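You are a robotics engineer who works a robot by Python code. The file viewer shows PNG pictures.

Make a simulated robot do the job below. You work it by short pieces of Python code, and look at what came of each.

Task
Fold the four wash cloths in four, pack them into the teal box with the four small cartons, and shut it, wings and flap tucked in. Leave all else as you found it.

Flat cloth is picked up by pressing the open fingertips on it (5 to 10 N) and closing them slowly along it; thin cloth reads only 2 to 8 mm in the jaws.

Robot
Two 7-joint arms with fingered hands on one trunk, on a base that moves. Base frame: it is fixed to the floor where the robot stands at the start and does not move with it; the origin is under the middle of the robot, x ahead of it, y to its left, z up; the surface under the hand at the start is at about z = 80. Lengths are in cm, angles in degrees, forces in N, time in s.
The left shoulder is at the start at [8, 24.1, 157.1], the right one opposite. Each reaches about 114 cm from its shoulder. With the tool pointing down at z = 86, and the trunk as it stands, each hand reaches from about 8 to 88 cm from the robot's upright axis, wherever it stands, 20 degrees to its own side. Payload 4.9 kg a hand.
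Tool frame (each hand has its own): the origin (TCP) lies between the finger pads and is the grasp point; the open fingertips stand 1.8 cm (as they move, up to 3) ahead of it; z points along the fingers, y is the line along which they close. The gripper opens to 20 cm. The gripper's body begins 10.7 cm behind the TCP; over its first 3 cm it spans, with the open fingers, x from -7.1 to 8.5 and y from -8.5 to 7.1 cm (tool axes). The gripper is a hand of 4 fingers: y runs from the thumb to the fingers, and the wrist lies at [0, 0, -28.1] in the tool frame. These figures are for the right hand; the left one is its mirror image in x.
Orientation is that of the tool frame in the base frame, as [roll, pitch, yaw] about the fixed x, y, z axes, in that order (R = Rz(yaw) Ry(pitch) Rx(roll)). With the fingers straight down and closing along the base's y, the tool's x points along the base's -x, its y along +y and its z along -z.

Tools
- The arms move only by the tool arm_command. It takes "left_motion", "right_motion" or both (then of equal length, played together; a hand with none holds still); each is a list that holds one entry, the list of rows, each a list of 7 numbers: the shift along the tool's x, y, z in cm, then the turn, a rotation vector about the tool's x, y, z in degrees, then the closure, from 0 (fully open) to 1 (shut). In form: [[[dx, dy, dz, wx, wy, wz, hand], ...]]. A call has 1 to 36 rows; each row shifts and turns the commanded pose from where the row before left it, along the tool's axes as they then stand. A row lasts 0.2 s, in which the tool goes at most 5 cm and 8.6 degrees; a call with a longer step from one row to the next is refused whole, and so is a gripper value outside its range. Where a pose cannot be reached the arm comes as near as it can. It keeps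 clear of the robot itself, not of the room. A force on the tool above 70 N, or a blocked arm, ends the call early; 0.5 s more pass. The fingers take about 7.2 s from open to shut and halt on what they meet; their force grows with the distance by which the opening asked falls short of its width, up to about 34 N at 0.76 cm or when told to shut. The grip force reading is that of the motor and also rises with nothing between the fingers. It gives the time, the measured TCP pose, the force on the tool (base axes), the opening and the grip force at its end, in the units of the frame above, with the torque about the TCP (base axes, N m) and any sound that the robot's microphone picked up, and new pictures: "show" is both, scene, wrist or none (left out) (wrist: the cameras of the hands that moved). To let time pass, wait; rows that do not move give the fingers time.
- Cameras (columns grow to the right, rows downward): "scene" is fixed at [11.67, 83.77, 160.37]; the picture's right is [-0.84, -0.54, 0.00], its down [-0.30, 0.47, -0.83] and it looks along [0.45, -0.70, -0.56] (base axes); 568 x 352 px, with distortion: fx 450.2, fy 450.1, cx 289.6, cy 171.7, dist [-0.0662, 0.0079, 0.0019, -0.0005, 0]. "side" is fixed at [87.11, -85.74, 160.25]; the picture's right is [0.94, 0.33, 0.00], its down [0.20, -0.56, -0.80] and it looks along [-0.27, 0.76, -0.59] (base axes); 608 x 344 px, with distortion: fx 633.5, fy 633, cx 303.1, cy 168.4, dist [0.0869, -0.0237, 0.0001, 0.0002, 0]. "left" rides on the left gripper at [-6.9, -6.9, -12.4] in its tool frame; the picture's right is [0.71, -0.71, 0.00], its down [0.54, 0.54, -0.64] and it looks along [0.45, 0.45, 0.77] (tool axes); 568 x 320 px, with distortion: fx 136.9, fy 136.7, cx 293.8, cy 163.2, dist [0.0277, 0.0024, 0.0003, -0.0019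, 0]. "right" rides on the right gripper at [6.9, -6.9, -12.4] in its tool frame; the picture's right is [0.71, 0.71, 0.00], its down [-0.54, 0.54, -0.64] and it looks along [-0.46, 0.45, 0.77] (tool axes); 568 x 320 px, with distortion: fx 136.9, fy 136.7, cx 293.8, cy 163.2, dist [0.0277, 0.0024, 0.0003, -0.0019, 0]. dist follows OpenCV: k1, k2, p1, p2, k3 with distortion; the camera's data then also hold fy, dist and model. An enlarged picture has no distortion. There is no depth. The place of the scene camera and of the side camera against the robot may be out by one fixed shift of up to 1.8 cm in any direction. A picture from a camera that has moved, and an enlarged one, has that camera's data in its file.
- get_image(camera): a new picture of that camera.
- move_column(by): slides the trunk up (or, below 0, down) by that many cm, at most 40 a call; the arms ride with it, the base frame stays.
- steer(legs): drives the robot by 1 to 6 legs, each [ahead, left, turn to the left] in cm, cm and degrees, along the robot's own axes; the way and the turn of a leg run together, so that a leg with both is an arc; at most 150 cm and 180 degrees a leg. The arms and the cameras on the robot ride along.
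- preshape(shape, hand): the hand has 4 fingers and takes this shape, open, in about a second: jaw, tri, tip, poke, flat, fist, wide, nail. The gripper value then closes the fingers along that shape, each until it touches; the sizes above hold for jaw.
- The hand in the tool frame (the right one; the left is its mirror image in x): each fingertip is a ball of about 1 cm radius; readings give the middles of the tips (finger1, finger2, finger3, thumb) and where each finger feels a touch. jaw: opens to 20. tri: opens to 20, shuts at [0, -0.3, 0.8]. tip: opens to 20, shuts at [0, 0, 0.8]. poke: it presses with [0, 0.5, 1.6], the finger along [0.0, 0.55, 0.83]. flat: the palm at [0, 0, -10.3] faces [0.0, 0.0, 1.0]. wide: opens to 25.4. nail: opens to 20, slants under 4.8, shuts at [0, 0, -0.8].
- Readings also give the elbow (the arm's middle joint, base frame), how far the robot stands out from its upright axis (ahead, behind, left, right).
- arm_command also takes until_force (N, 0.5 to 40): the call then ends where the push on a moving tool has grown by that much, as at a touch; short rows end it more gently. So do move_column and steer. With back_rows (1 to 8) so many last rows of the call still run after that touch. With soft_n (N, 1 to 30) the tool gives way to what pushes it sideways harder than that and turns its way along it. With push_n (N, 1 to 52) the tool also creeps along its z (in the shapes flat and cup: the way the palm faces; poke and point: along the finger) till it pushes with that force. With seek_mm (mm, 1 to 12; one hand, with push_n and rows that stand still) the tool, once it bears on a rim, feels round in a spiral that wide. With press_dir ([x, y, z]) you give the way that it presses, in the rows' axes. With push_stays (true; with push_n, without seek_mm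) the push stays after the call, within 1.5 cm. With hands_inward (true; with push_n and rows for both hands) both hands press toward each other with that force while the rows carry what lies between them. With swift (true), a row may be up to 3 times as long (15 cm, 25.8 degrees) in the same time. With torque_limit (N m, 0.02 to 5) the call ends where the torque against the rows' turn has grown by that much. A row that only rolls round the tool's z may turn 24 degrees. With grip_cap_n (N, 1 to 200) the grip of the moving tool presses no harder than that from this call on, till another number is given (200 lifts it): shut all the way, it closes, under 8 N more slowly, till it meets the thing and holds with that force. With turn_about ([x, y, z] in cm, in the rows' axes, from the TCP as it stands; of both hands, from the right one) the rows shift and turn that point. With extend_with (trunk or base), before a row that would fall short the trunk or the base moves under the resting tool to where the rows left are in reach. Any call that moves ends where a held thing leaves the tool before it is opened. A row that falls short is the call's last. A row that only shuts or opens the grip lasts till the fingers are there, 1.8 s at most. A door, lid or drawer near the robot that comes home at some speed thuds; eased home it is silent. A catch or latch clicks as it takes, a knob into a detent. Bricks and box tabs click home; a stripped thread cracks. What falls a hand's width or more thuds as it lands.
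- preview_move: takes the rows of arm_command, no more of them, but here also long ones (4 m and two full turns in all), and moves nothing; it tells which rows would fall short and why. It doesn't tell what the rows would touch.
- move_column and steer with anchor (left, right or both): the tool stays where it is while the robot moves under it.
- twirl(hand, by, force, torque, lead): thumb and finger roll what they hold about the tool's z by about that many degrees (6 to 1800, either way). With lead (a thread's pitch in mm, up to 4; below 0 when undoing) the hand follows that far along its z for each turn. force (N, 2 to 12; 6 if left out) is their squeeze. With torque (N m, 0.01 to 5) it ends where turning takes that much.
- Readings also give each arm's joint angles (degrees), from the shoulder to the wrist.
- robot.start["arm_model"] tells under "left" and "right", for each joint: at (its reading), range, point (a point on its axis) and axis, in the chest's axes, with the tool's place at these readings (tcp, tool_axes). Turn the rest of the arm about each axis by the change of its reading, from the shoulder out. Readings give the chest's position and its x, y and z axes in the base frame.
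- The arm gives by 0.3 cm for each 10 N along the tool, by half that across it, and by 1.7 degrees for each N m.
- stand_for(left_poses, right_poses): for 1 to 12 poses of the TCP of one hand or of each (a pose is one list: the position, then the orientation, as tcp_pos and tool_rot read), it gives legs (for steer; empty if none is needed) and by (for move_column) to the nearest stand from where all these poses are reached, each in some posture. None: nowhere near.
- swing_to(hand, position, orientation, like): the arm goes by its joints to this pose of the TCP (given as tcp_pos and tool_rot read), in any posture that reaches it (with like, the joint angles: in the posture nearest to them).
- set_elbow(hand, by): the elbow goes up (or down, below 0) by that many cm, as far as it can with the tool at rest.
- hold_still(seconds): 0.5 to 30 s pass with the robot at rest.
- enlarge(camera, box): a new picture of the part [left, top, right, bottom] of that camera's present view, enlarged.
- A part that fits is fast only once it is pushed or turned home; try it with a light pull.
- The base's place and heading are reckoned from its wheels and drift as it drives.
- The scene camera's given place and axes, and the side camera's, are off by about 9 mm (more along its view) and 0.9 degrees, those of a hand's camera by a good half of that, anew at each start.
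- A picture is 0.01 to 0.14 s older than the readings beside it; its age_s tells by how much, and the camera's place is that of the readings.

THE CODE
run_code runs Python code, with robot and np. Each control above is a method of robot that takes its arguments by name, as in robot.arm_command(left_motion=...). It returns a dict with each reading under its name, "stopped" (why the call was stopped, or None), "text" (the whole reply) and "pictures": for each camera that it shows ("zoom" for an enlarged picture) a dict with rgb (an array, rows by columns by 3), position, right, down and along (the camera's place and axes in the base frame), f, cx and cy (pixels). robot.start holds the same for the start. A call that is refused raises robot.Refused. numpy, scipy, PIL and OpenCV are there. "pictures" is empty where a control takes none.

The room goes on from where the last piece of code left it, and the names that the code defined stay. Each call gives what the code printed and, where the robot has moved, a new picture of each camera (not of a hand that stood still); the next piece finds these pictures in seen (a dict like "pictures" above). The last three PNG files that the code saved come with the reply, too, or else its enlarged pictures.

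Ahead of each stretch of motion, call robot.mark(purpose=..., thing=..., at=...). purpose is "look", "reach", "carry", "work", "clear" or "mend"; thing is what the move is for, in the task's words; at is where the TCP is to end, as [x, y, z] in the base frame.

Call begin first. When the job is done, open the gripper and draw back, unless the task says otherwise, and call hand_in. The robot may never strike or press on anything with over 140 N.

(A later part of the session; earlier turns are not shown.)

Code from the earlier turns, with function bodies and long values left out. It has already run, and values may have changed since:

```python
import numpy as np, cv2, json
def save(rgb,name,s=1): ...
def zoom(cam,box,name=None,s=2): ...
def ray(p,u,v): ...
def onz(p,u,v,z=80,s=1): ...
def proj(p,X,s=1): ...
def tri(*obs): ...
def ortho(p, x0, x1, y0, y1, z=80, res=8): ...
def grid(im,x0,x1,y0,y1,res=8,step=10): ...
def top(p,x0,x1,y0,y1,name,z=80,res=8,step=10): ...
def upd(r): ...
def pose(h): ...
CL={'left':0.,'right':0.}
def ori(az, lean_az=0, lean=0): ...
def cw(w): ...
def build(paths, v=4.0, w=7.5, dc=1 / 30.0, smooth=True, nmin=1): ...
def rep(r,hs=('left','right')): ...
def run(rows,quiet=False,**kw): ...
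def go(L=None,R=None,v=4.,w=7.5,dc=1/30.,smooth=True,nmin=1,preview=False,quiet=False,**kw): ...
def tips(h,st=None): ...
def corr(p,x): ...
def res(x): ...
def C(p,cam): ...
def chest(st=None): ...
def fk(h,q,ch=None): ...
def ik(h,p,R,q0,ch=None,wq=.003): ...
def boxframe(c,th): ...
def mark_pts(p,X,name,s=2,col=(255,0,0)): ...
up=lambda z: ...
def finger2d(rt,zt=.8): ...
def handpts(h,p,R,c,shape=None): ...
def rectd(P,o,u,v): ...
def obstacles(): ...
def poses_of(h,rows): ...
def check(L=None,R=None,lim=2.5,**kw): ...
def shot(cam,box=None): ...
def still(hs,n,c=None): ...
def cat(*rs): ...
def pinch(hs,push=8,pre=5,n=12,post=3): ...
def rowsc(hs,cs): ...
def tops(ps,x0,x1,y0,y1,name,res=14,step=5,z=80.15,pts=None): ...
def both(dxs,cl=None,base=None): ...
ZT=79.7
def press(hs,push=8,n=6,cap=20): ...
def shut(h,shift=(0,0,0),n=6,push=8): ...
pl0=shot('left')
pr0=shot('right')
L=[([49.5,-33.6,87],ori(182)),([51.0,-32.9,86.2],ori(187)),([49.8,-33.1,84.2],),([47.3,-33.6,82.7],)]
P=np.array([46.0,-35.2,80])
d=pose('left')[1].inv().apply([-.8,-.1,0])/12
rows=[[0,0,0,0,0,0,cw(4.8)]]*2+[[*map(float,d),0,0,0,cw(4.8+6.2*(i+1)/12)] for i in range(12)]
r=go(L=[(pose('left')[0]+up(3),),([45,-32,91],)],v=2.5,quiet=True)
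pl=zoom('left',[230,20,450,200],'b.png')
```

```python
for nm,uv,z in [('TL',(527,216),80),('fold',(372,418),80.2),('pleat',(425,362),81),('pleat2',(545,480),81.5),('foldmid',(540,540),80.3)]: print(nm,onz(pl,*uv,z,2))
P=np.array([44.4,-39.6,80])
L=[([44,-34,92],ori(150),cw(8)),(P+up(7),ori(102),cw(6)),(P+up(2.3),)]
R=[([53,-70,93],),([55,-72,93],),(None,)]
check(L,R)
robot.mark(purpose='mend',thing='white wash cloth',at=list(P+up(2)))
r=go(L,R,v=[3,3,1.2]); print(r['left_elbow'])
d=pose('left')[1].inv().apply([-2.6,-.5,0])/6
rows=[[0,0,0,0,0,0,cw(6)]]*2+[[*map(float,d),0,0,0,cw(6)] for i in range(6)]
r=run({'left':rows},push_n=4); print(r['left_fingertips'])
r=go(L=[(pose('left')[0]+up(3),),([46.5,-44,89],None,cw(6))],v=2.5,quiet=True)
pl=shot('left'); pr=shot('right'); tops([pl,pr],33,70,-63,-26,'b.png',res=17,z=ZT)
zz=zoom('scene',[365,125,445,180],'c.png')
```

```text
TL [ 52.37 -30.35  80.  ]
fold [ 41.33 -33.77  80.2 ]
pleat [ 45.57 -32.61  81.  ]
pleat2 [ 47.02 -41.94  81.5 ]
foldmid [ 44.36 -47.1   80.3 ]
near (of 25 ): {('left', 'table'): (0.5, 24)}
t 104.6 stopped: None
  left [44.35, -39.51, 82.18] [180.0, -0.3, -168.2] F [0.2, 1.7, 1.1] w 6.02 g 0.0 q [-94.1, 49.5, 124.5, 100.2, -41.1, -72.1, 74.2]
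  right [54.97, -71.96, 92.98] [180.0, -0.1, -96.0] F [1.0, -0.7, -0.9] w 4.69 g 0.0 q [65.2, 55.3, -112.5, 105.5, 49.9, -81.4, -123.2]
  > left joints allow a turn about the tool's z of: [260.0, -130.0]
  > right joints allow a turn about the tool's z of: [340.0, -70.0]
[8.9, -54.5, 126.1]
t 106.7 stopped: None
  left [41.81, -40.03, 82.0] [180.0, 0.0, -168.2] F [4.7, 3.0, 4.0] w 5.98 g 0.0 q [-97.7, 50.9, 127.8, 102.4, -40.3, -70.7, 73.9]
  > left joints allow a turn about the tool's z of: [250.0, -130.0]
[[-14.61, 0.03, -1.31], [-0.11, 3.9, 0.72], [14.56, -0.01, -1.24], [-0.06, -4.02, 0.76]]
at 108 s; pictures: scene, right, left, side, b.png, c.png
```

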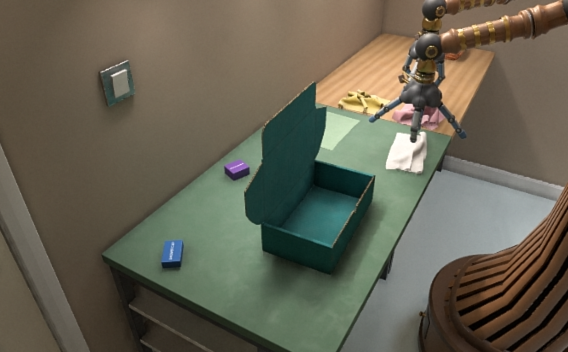

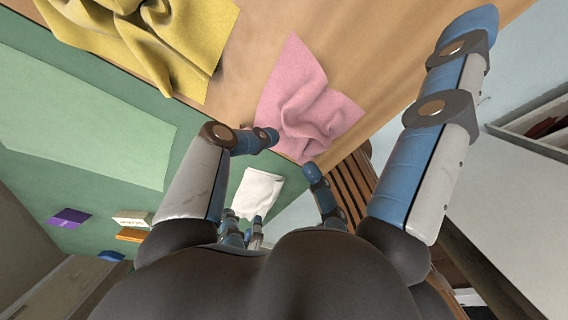

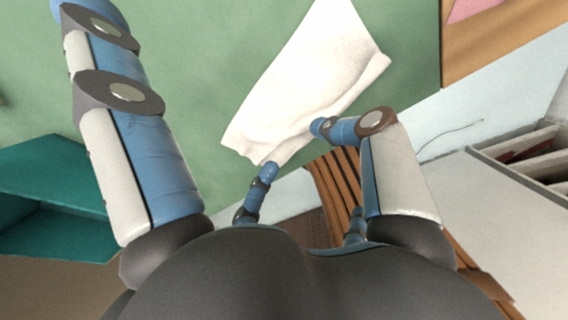

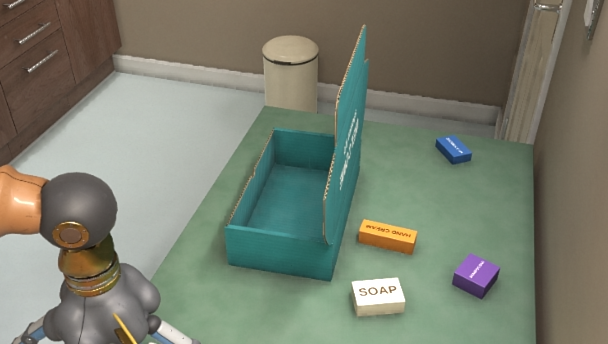

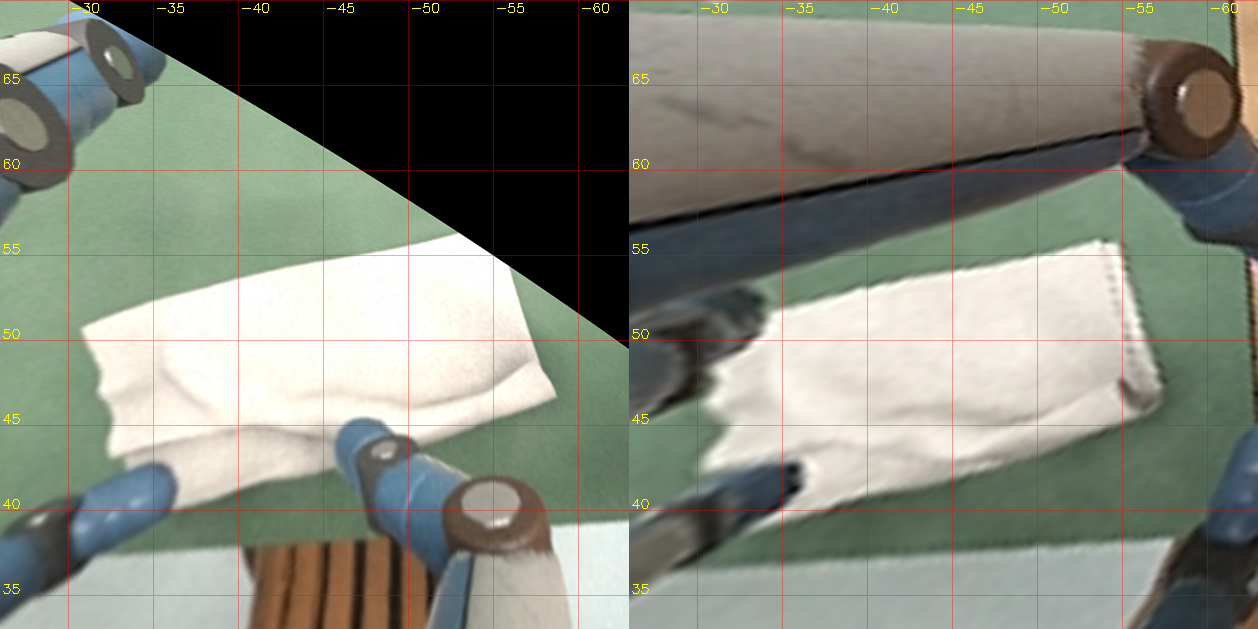

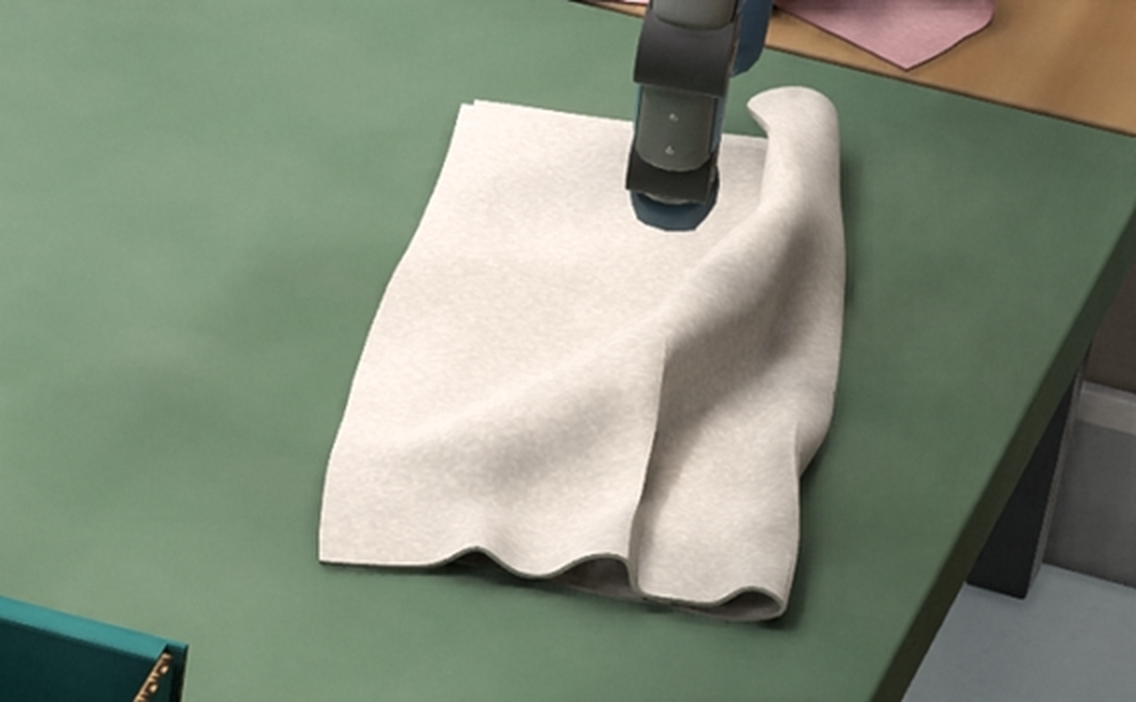

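```python
P=np.array([48.1,-44.2,80])
robot.mark(purpose='work',thing='white wash cloth',at=list(P+up(2)))
r=go(L=[(P+up(5),ori(102.7),cw(5.8)),(P+up(2.3),)],v=[2,1.2],quiet=True)
r=run(rowsc(['left'],[cw(5.8)]*5+[1.0]*3),push_n=8,grip_cap_n=20); print(r['left_fingertips']); CL['left']=1.0
pl=shot('left'); pr=shot('right'); tops([pl,pr],33,70,-63,-26,'b.png',res=17,z=ZT,pts=tips('left'))
zz=zoom('scene',[365,125,445,180],'c.png')
pl=zoom('left',[220,60,400,220],'a.png')
```

```text
t 114.7 stopped: None
  left [48.13, -44.23, 81.79] [-179.8, 0.2, -167.4] F [-0.3, 4.6, 7.7] w 0.92 g 19.9 q [-87.5, 53.8, 121.4, 92.5, -48.1, -66.6, 77.8]
  > left joints allow a turn about the tool's z of: [280.0, -120.0]
[[-11.63, -0.01, 0.61], [0.02, 1.58, 0.65], [11.58, 0.0, 0.58], [0.02, -0.24, 0.59]]
at 116 s; pictures: scene, left, side, b.png, c.png, a.png
```

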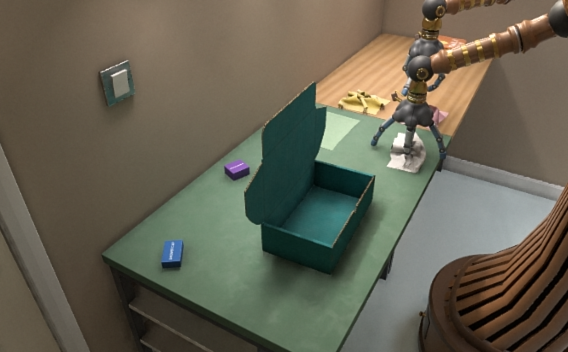

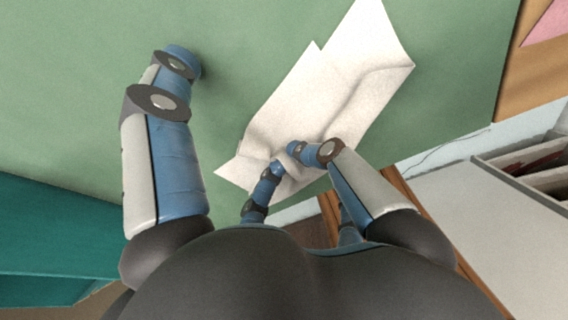

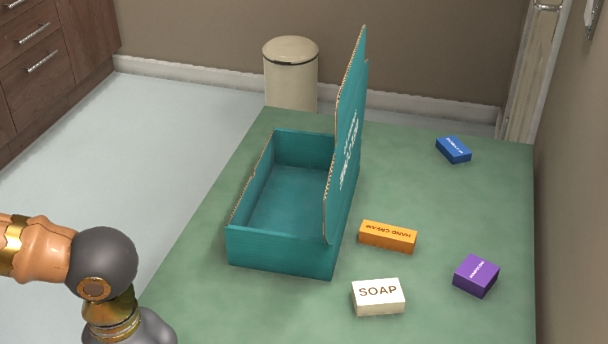

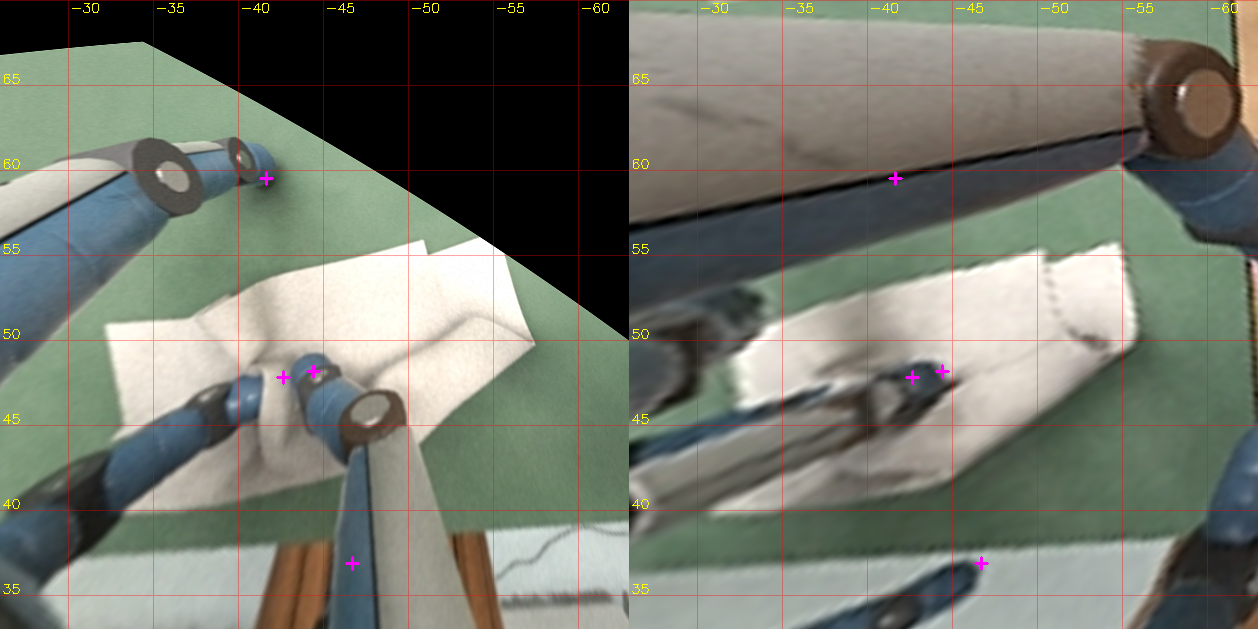

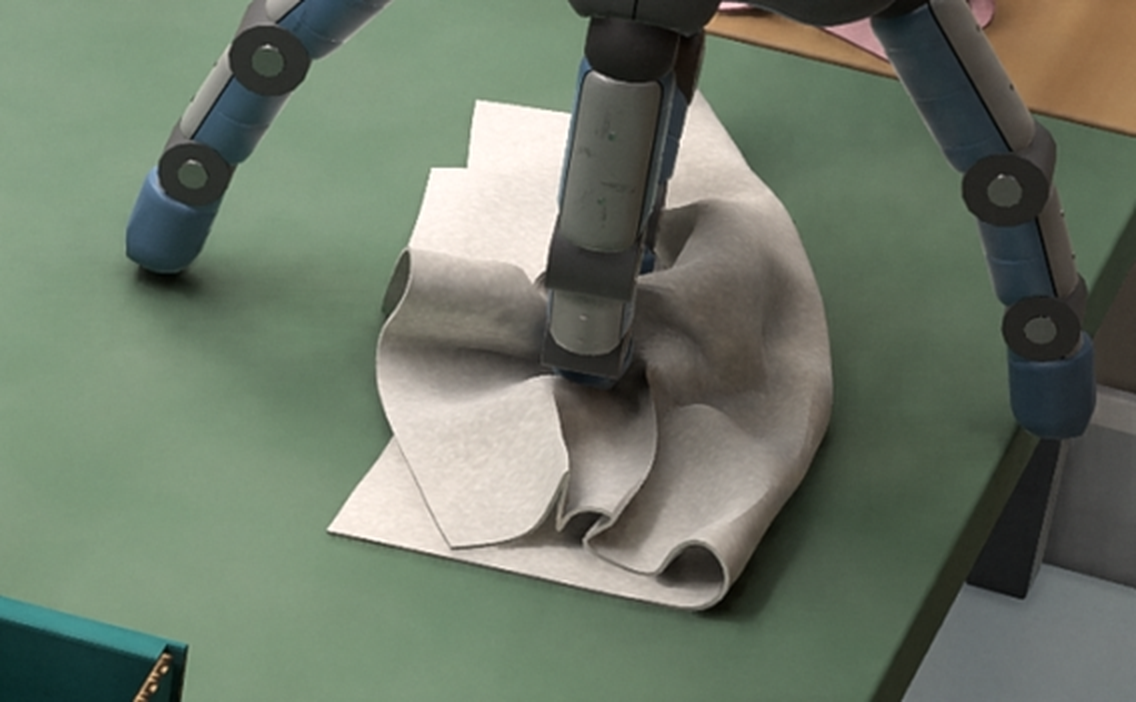

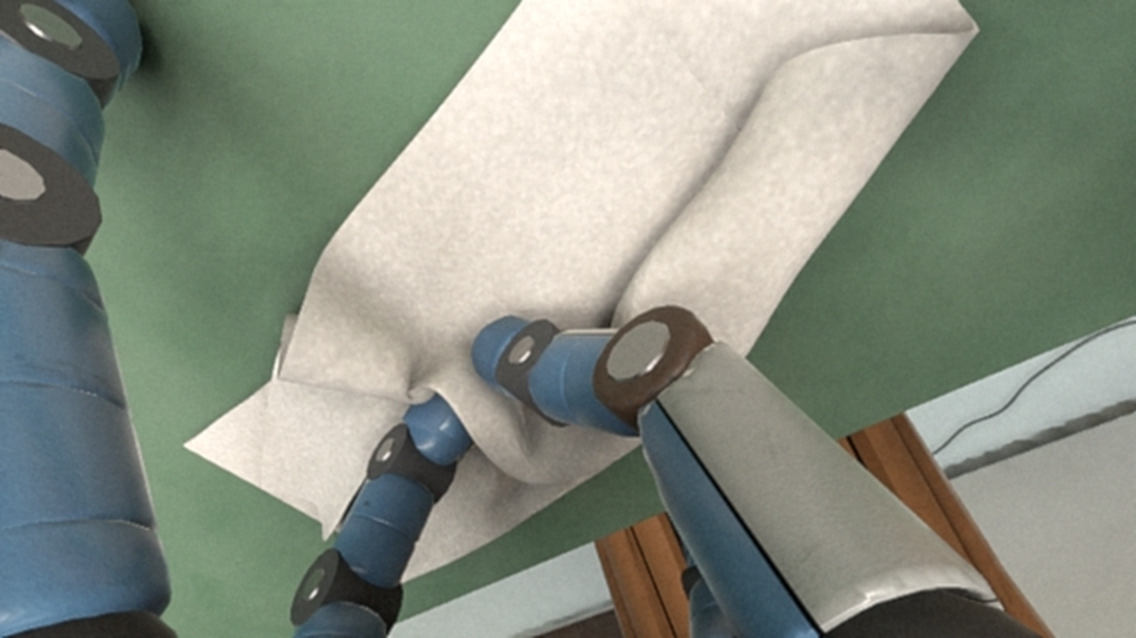

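```python
robot.mark(purpose='mend',thing='white wash cloth',at=[48.1,-44.2,82])
rows=[[0,0,0,0,0,0,cw(1.5+4.8*(i+1)/9)] for i in range(9)]
r=run({'left':rows},push_n=4); print(r['left_fingertips'])
pl=shot('left'); pr=shot('right'); tops([pl,pr],33,70,-63,-26,'b.png',res=17,z=ZT,pts=tips('left'))
zz=zoom('scene',[365,125,445,180],'c.png')
pl=zoom('left',[200,20,420,220],'a.png')
```

```text
t 121.0 stopped: None
  left [48.12, -44.21, 81.63] [-179.5, 0.2, -167.3] F [0.5, 1.8, 1.0] w 6.22 g 18.3 q [-87.5, 53.7, 121.6, 92.6, -47.6, -66.5, 77.5]
  > left joints allow a turn about the tool's z of: [280.0, -120.0]
[[-14.15, 0.02, -0.98], [-0.05, 3.25, 0.26], [14.22, -0.04, -1.0], [-0.01, -3.07, 0.39]]
at 122 s; pictures: scene, left, side, b.png, c.png, a.png
```

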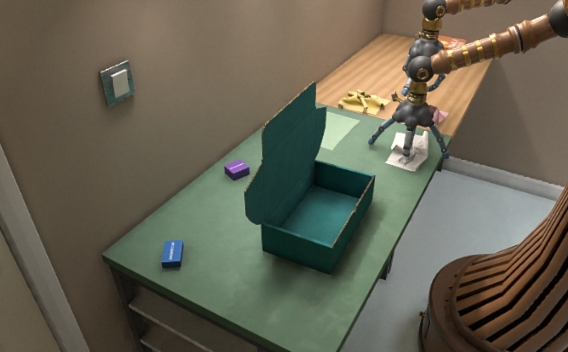

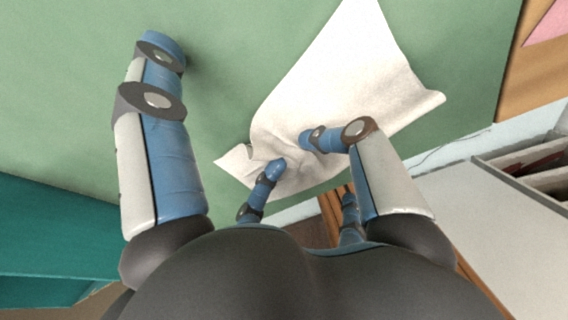

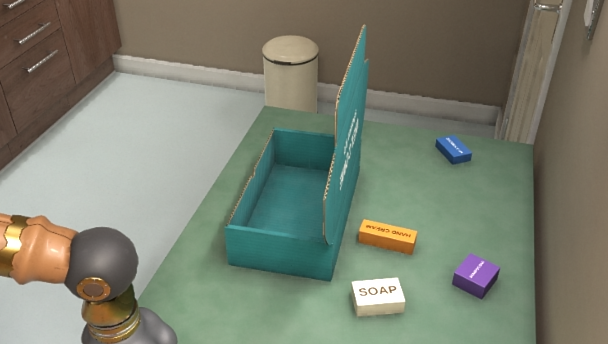

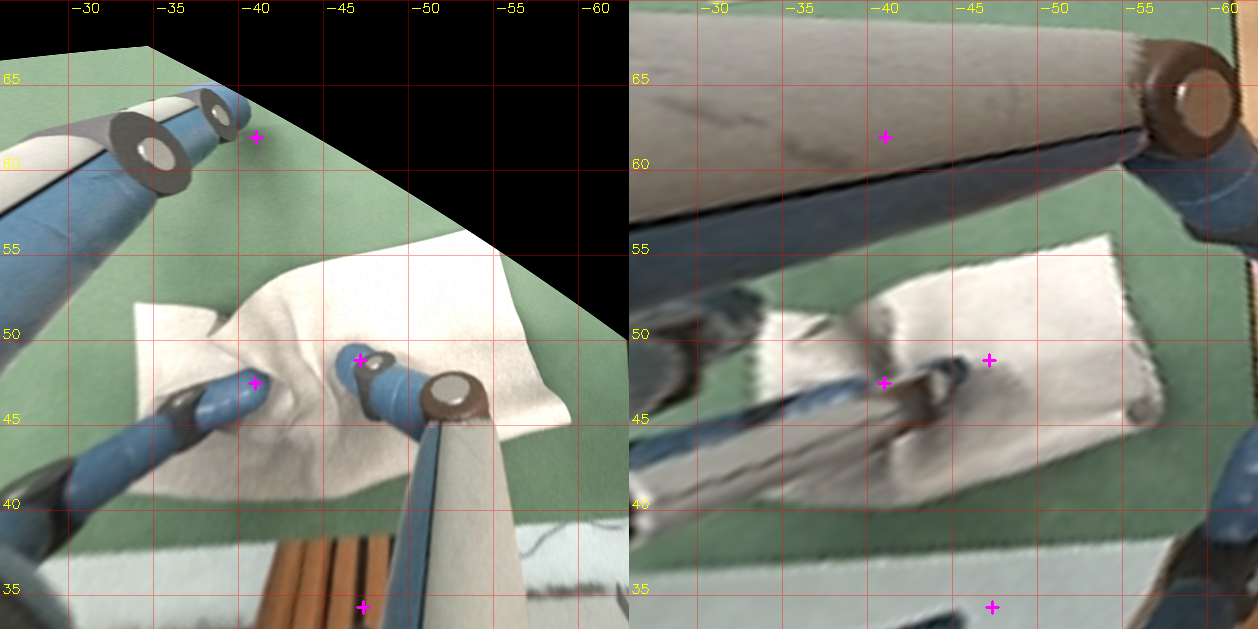

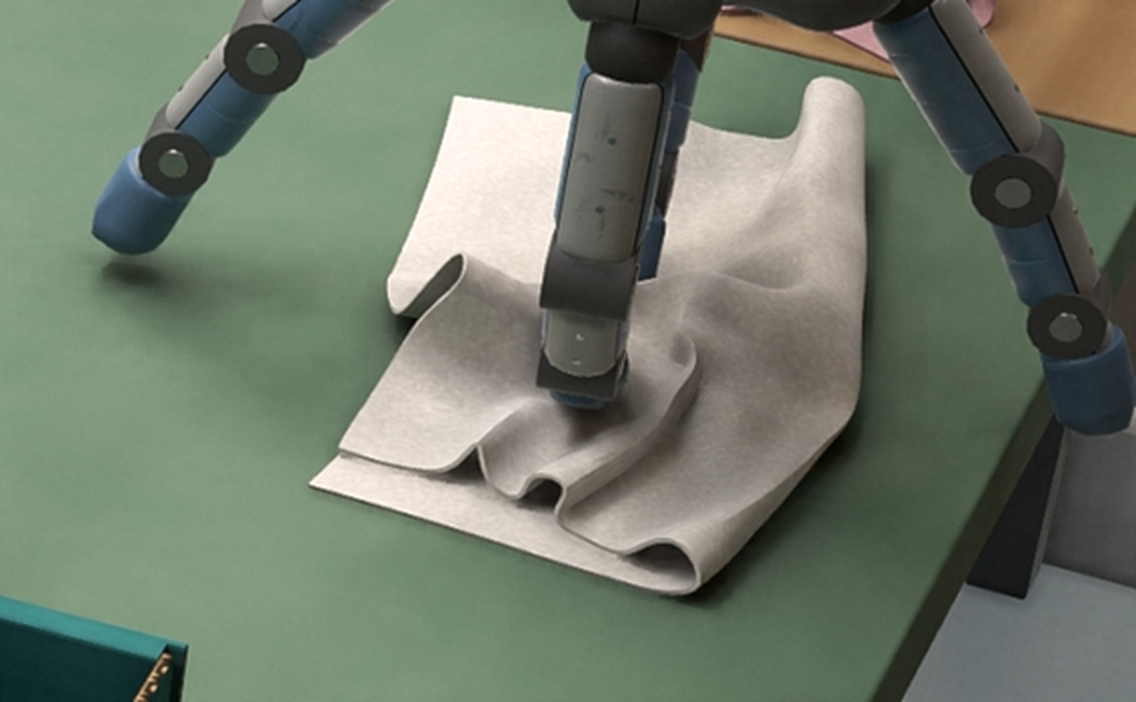

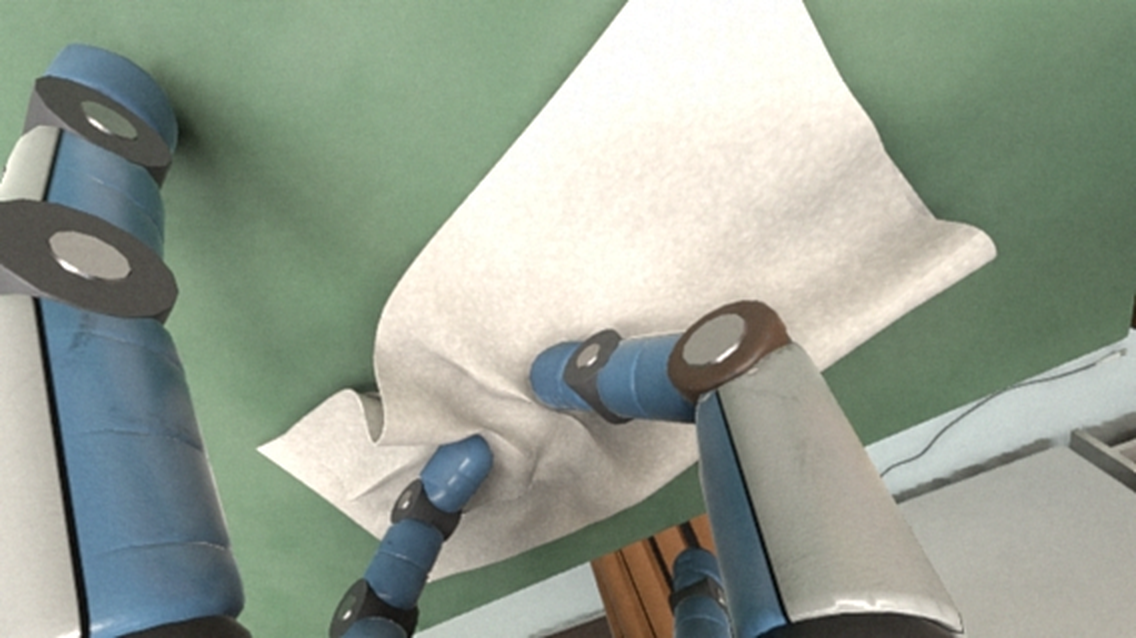

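```python
robot.mark(purpose='mend',thing='white wash cloth',at=[48,-36,90])
CL['left']=cw(6.3)
L=[(pose('left')[0]+up(3),None,cw(7)),([47,-39,90],ori(50),cw(7)),([47,-35,90],ori(-5),cw(5.5))]
R=[(None,),([55,-68,92],),([56,-64,91],ori(178),cw(5.5))]
check(L,R); r=go(L,R,v=[1.5,3,3]); print(r['left_elbow'])
pl=shot('left'); pr=shot('right'); tops([pl,pr],33,70,-63,-26,'b.png',res=17,z=ZT)
zz=zoom('scene',[365,125,445,180],'c.png')
pl=zoom('left',[200,0,440,200],'a.png')
```

```text
near (of 30 ): {('left', 'table'): (0.7, 0), 'hands': (1.1, 19)}
t 125.9 stopped: None
  left [47.04, -35.12, 90.0] [-180.0, -0.4, 85.1] F [1.5, -0.1, -0.3] w 5.51 g 0.1 q [-96.3, 42.0, 115.5, 109.5, -37.3, -88.4, -30.5]
  right [56.02, -64.11, 90.99] [179.9, -0.1, -92.4] F [-1.2, -1.1, -1.4] w 5.37 g 0.0 q [55.1, 51.9, -110.3, 101.1, 48.1, -81.5, -121.0]
  > left joints allow a turn about the tool's z of: [150.0, -240.0]
  > right joints allow a turn about the tool's z of: [340.0, -80.0]
[8.4, -50.7, 122.5]
at 126 s; pictures: scene, right, left, side, b.png, c.png, a.png
```

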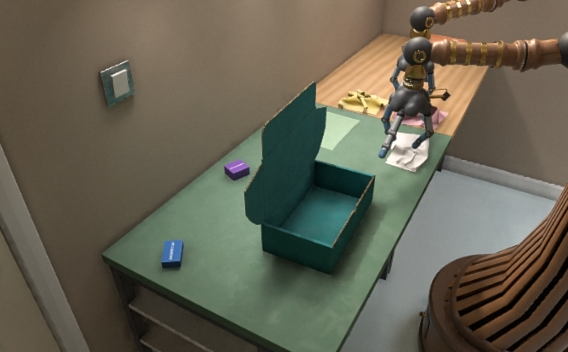

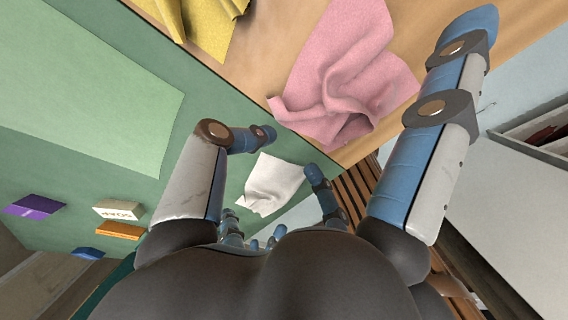

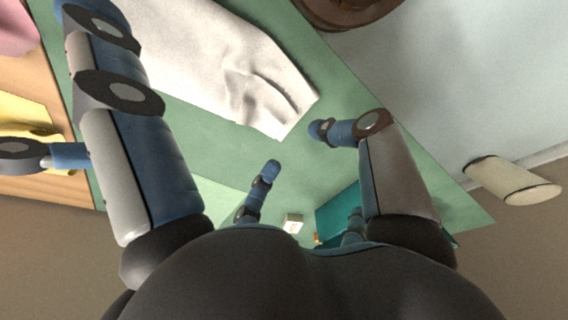

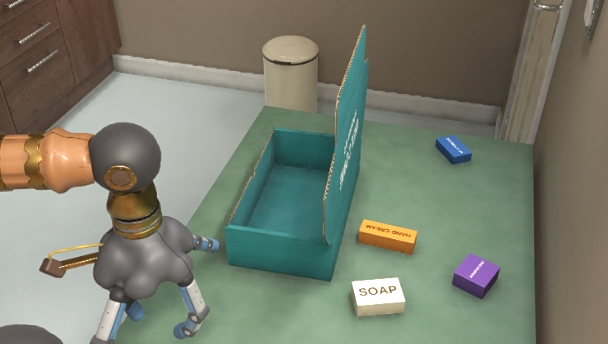

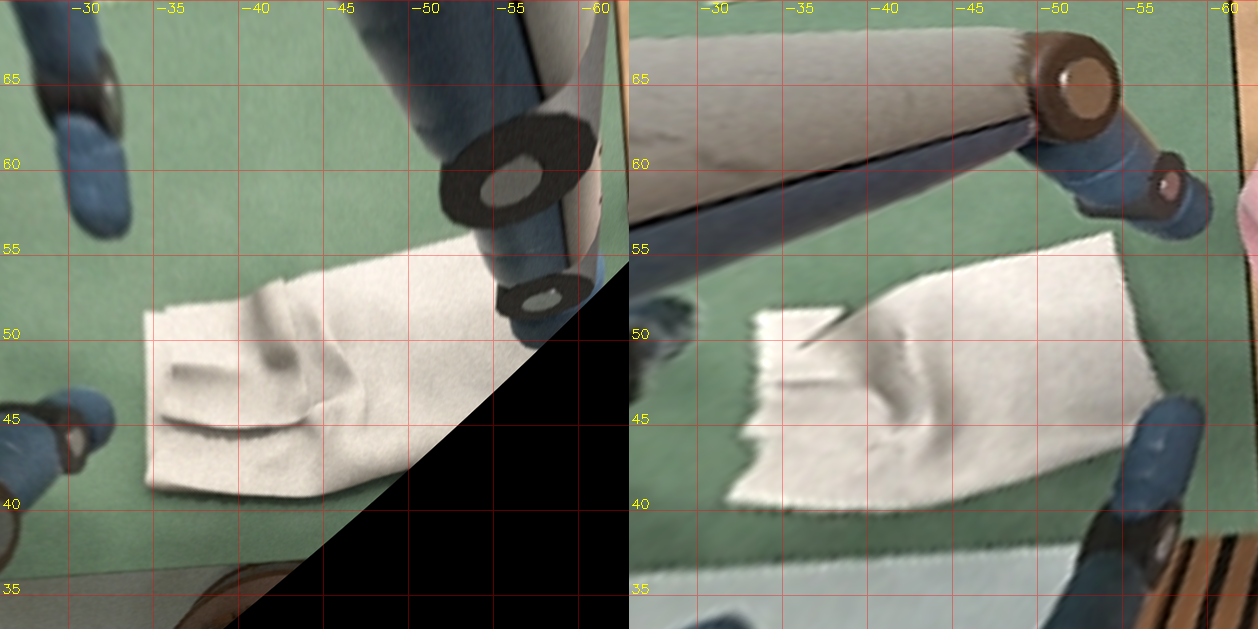

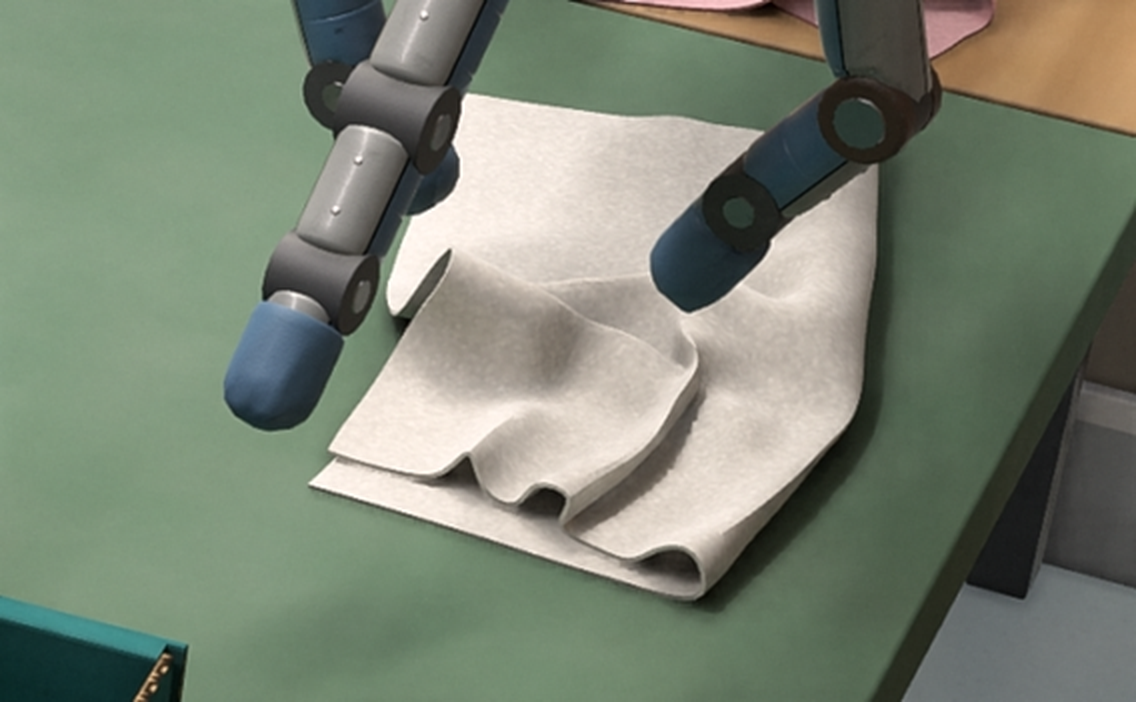

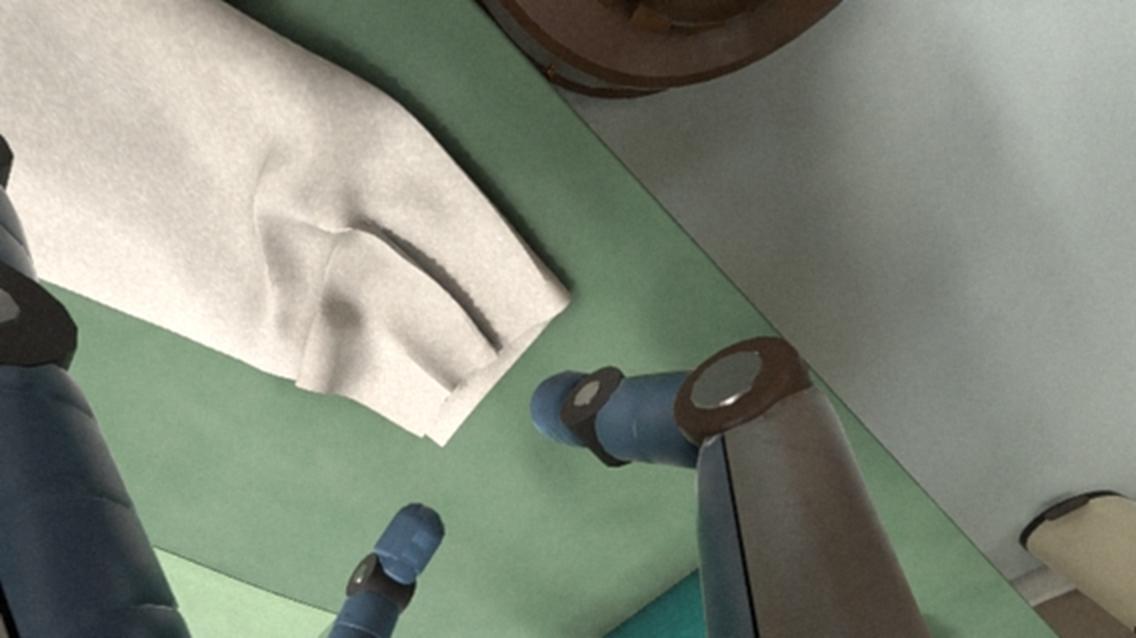

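```python
P=np.array([48.7,-37.0,80])
robot.mark(purpose='mend',thing='white wash cloth',at=list(P+up(2)))
L=[(P+up(5),ori(-3),cw(2.4)),(P+up(2.3),)]
check(L); r=go(L,v=[2,1.2],quiet=True)
r=run(rowsc(['left'],[cw(2.4)]*3+[1.0]*2),push_n=4,grip_cap_n=10); print(r['left_fingertips']); CL['left']=1.0
zz=zoom('scene',[365,125,445,180],'a.png')
r=go(L=[(P+up(4),),([47.3,-33.8,85.5],)],v=1.0); print(r['left_fingertips'])
pl=shot('left'); pr=shot('right'); tops([pl,pr],33,70,-63,-26,'b.png',res=17,z=ZT)
zz=zoom('scene',[365,125,445,180],'c.png')
```

```text
near (of 6 ): {('left', 'table'): (0.5, 5)}
t 130.8 stopped: None
  left [48.64, -37.03, 82.28] [-179.8, 0.1, 86.9] F [0.5, 0.4, 3.6] w 0.0 g 10.0 q [-92.7, 39.6, 115.2, 96.5, -35.8, -79.6, -24.5]
  > left joints allow a turn about the tool's z of: [160.0, -230.0]
[[-12.66, -0.01, 0.07], [0.03, 0.98, 1.06], [12.74, 0.01, 0.12], [-0.03, -0.86, 0.96]]
t 132.7 stopped: None
  left [47.33, -33.78, 85.4] [-179.9, 0.1, 86.9] F [1.2, 1.9, -1.7] w 0.0 g 9.4 q [-94.5, 39.7, 117.6, 103.8, -34.5, -84.1, -28.9]
  > left joints allow a turn about the tool's z of: [150.0, -240.0]
[[-11.56, 0.06, 0.68], [0.16, 1.0, 1.06], [11.67, 0.0, 0.59], [0.0, -0.83, 0.98]]
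at 133 s; pictures: scene, left, side, a.png, b.png, c.png
```

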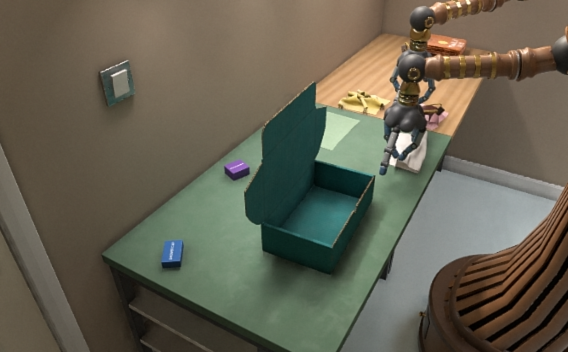

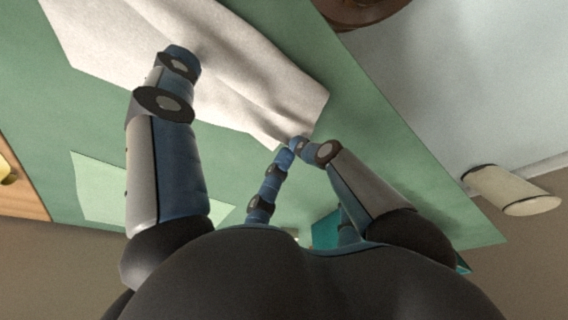

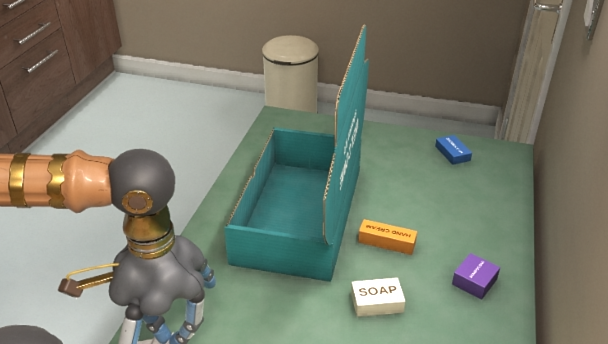

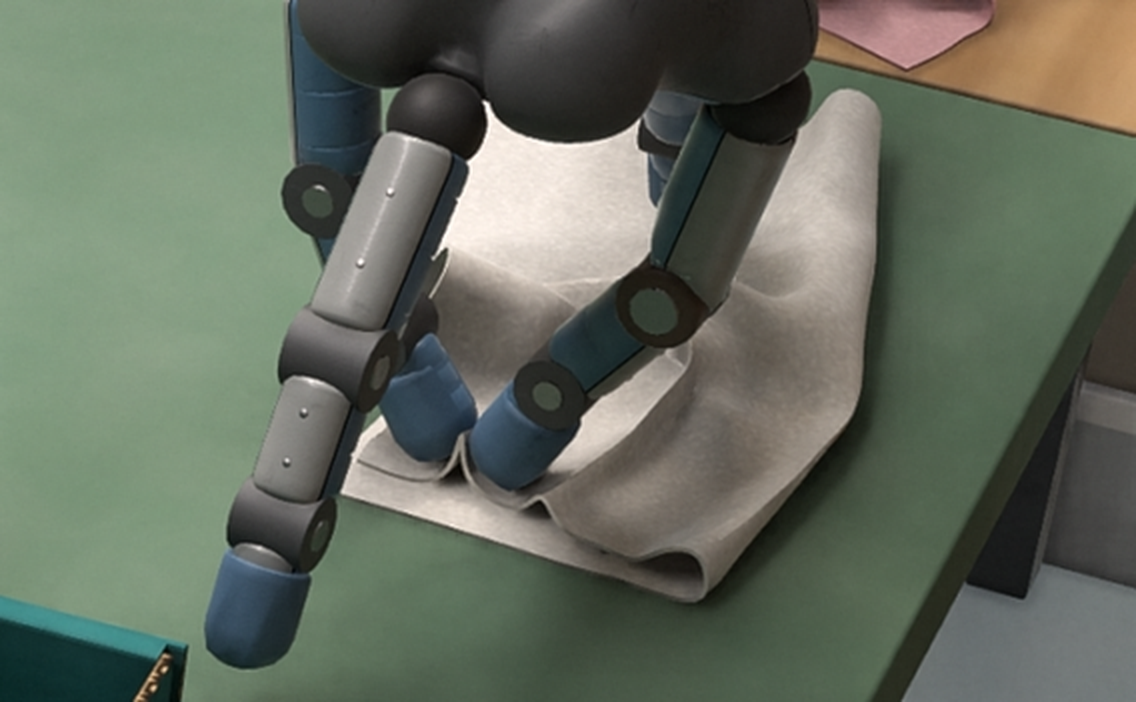

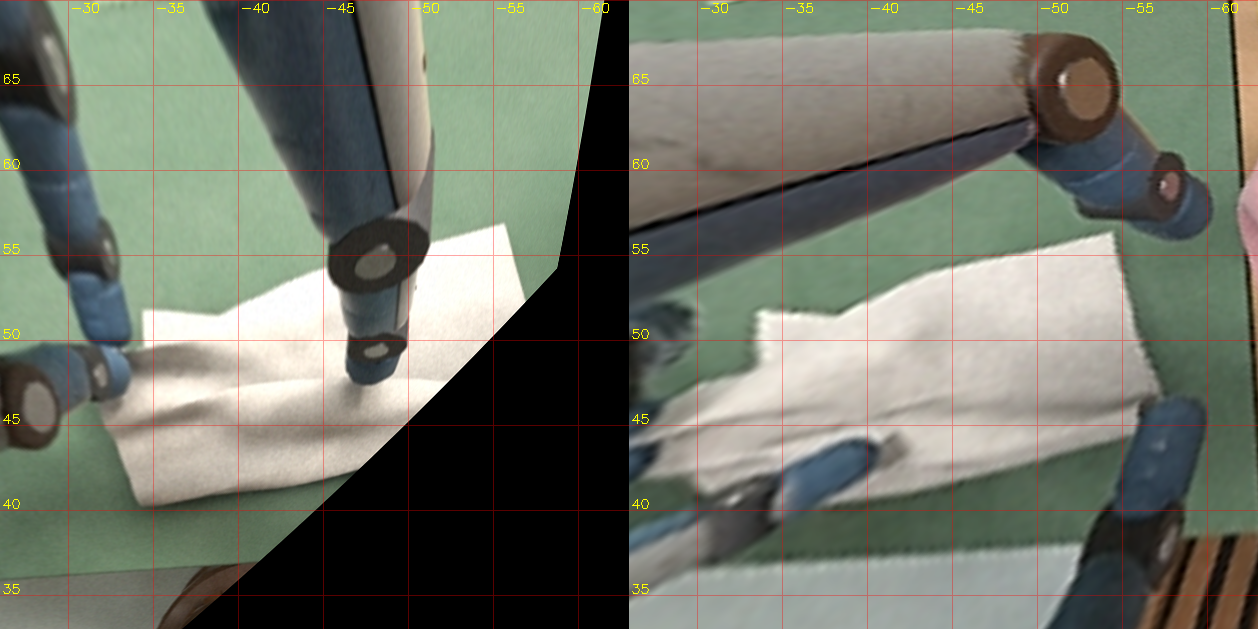

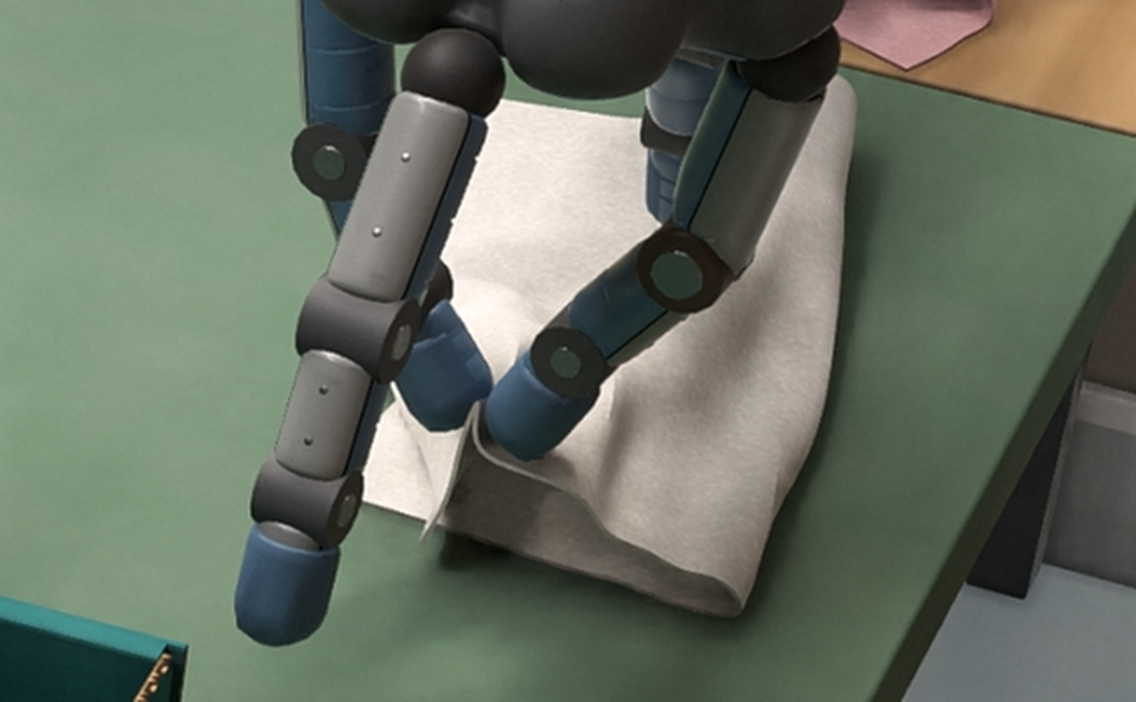

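```python
P=np.array([51.8,-54.3,80])
robot.mark(purpose='mend',thing='white wash cloth',at=list(P+up(2)))
R=[([54,-58,88],ori(192),cw(5)),(P+up(4.5),ori(194)),(P+up(2.25),)]
check(None,R); r=go(R=R,v=[3,2,1.2],quiet=True)
r=run(rowsc(['right'],[cw(5)]*3+[1.0]*2),push_n=4,grip_cap_n=10); print(r['right_fingertips']); CL['right']=1.0
pr=zoom('right',[190,60,400,220],'a.png')
pl=shot('left'); pr=shot('right'); tops([pl,pr],33,70,-63,-26,'b.png',res=17,z=ZT)
zz=zoom('scene',[365,125,445,180],'c.png')
```

```text
near (of 9 ): {('right', 'table'): (0.4, 8), 'hands': (-0.1, 7)}
t 138.5 stopped: None
  right [51.89, -54.25, 82.35] [-179.9, 0.1, -76.2] F [1.8, 1.4, 4.8] w 0.0 g 9.9 q [43.2, 46.5, -114.8, 92.4, 43.0, -73.9, -127.4]
  > right joints allow a turn about the tool's z of: [340.0, -70.0]
[[13.02, 0.02, -0.05], [0.0, 0.9, 0.92], [-12.95, 0.0, -0.12], [0.0, -0.51, 1.05]]
at 139 s; pictures: scene, right, side, a.png, b.png, c.png
```

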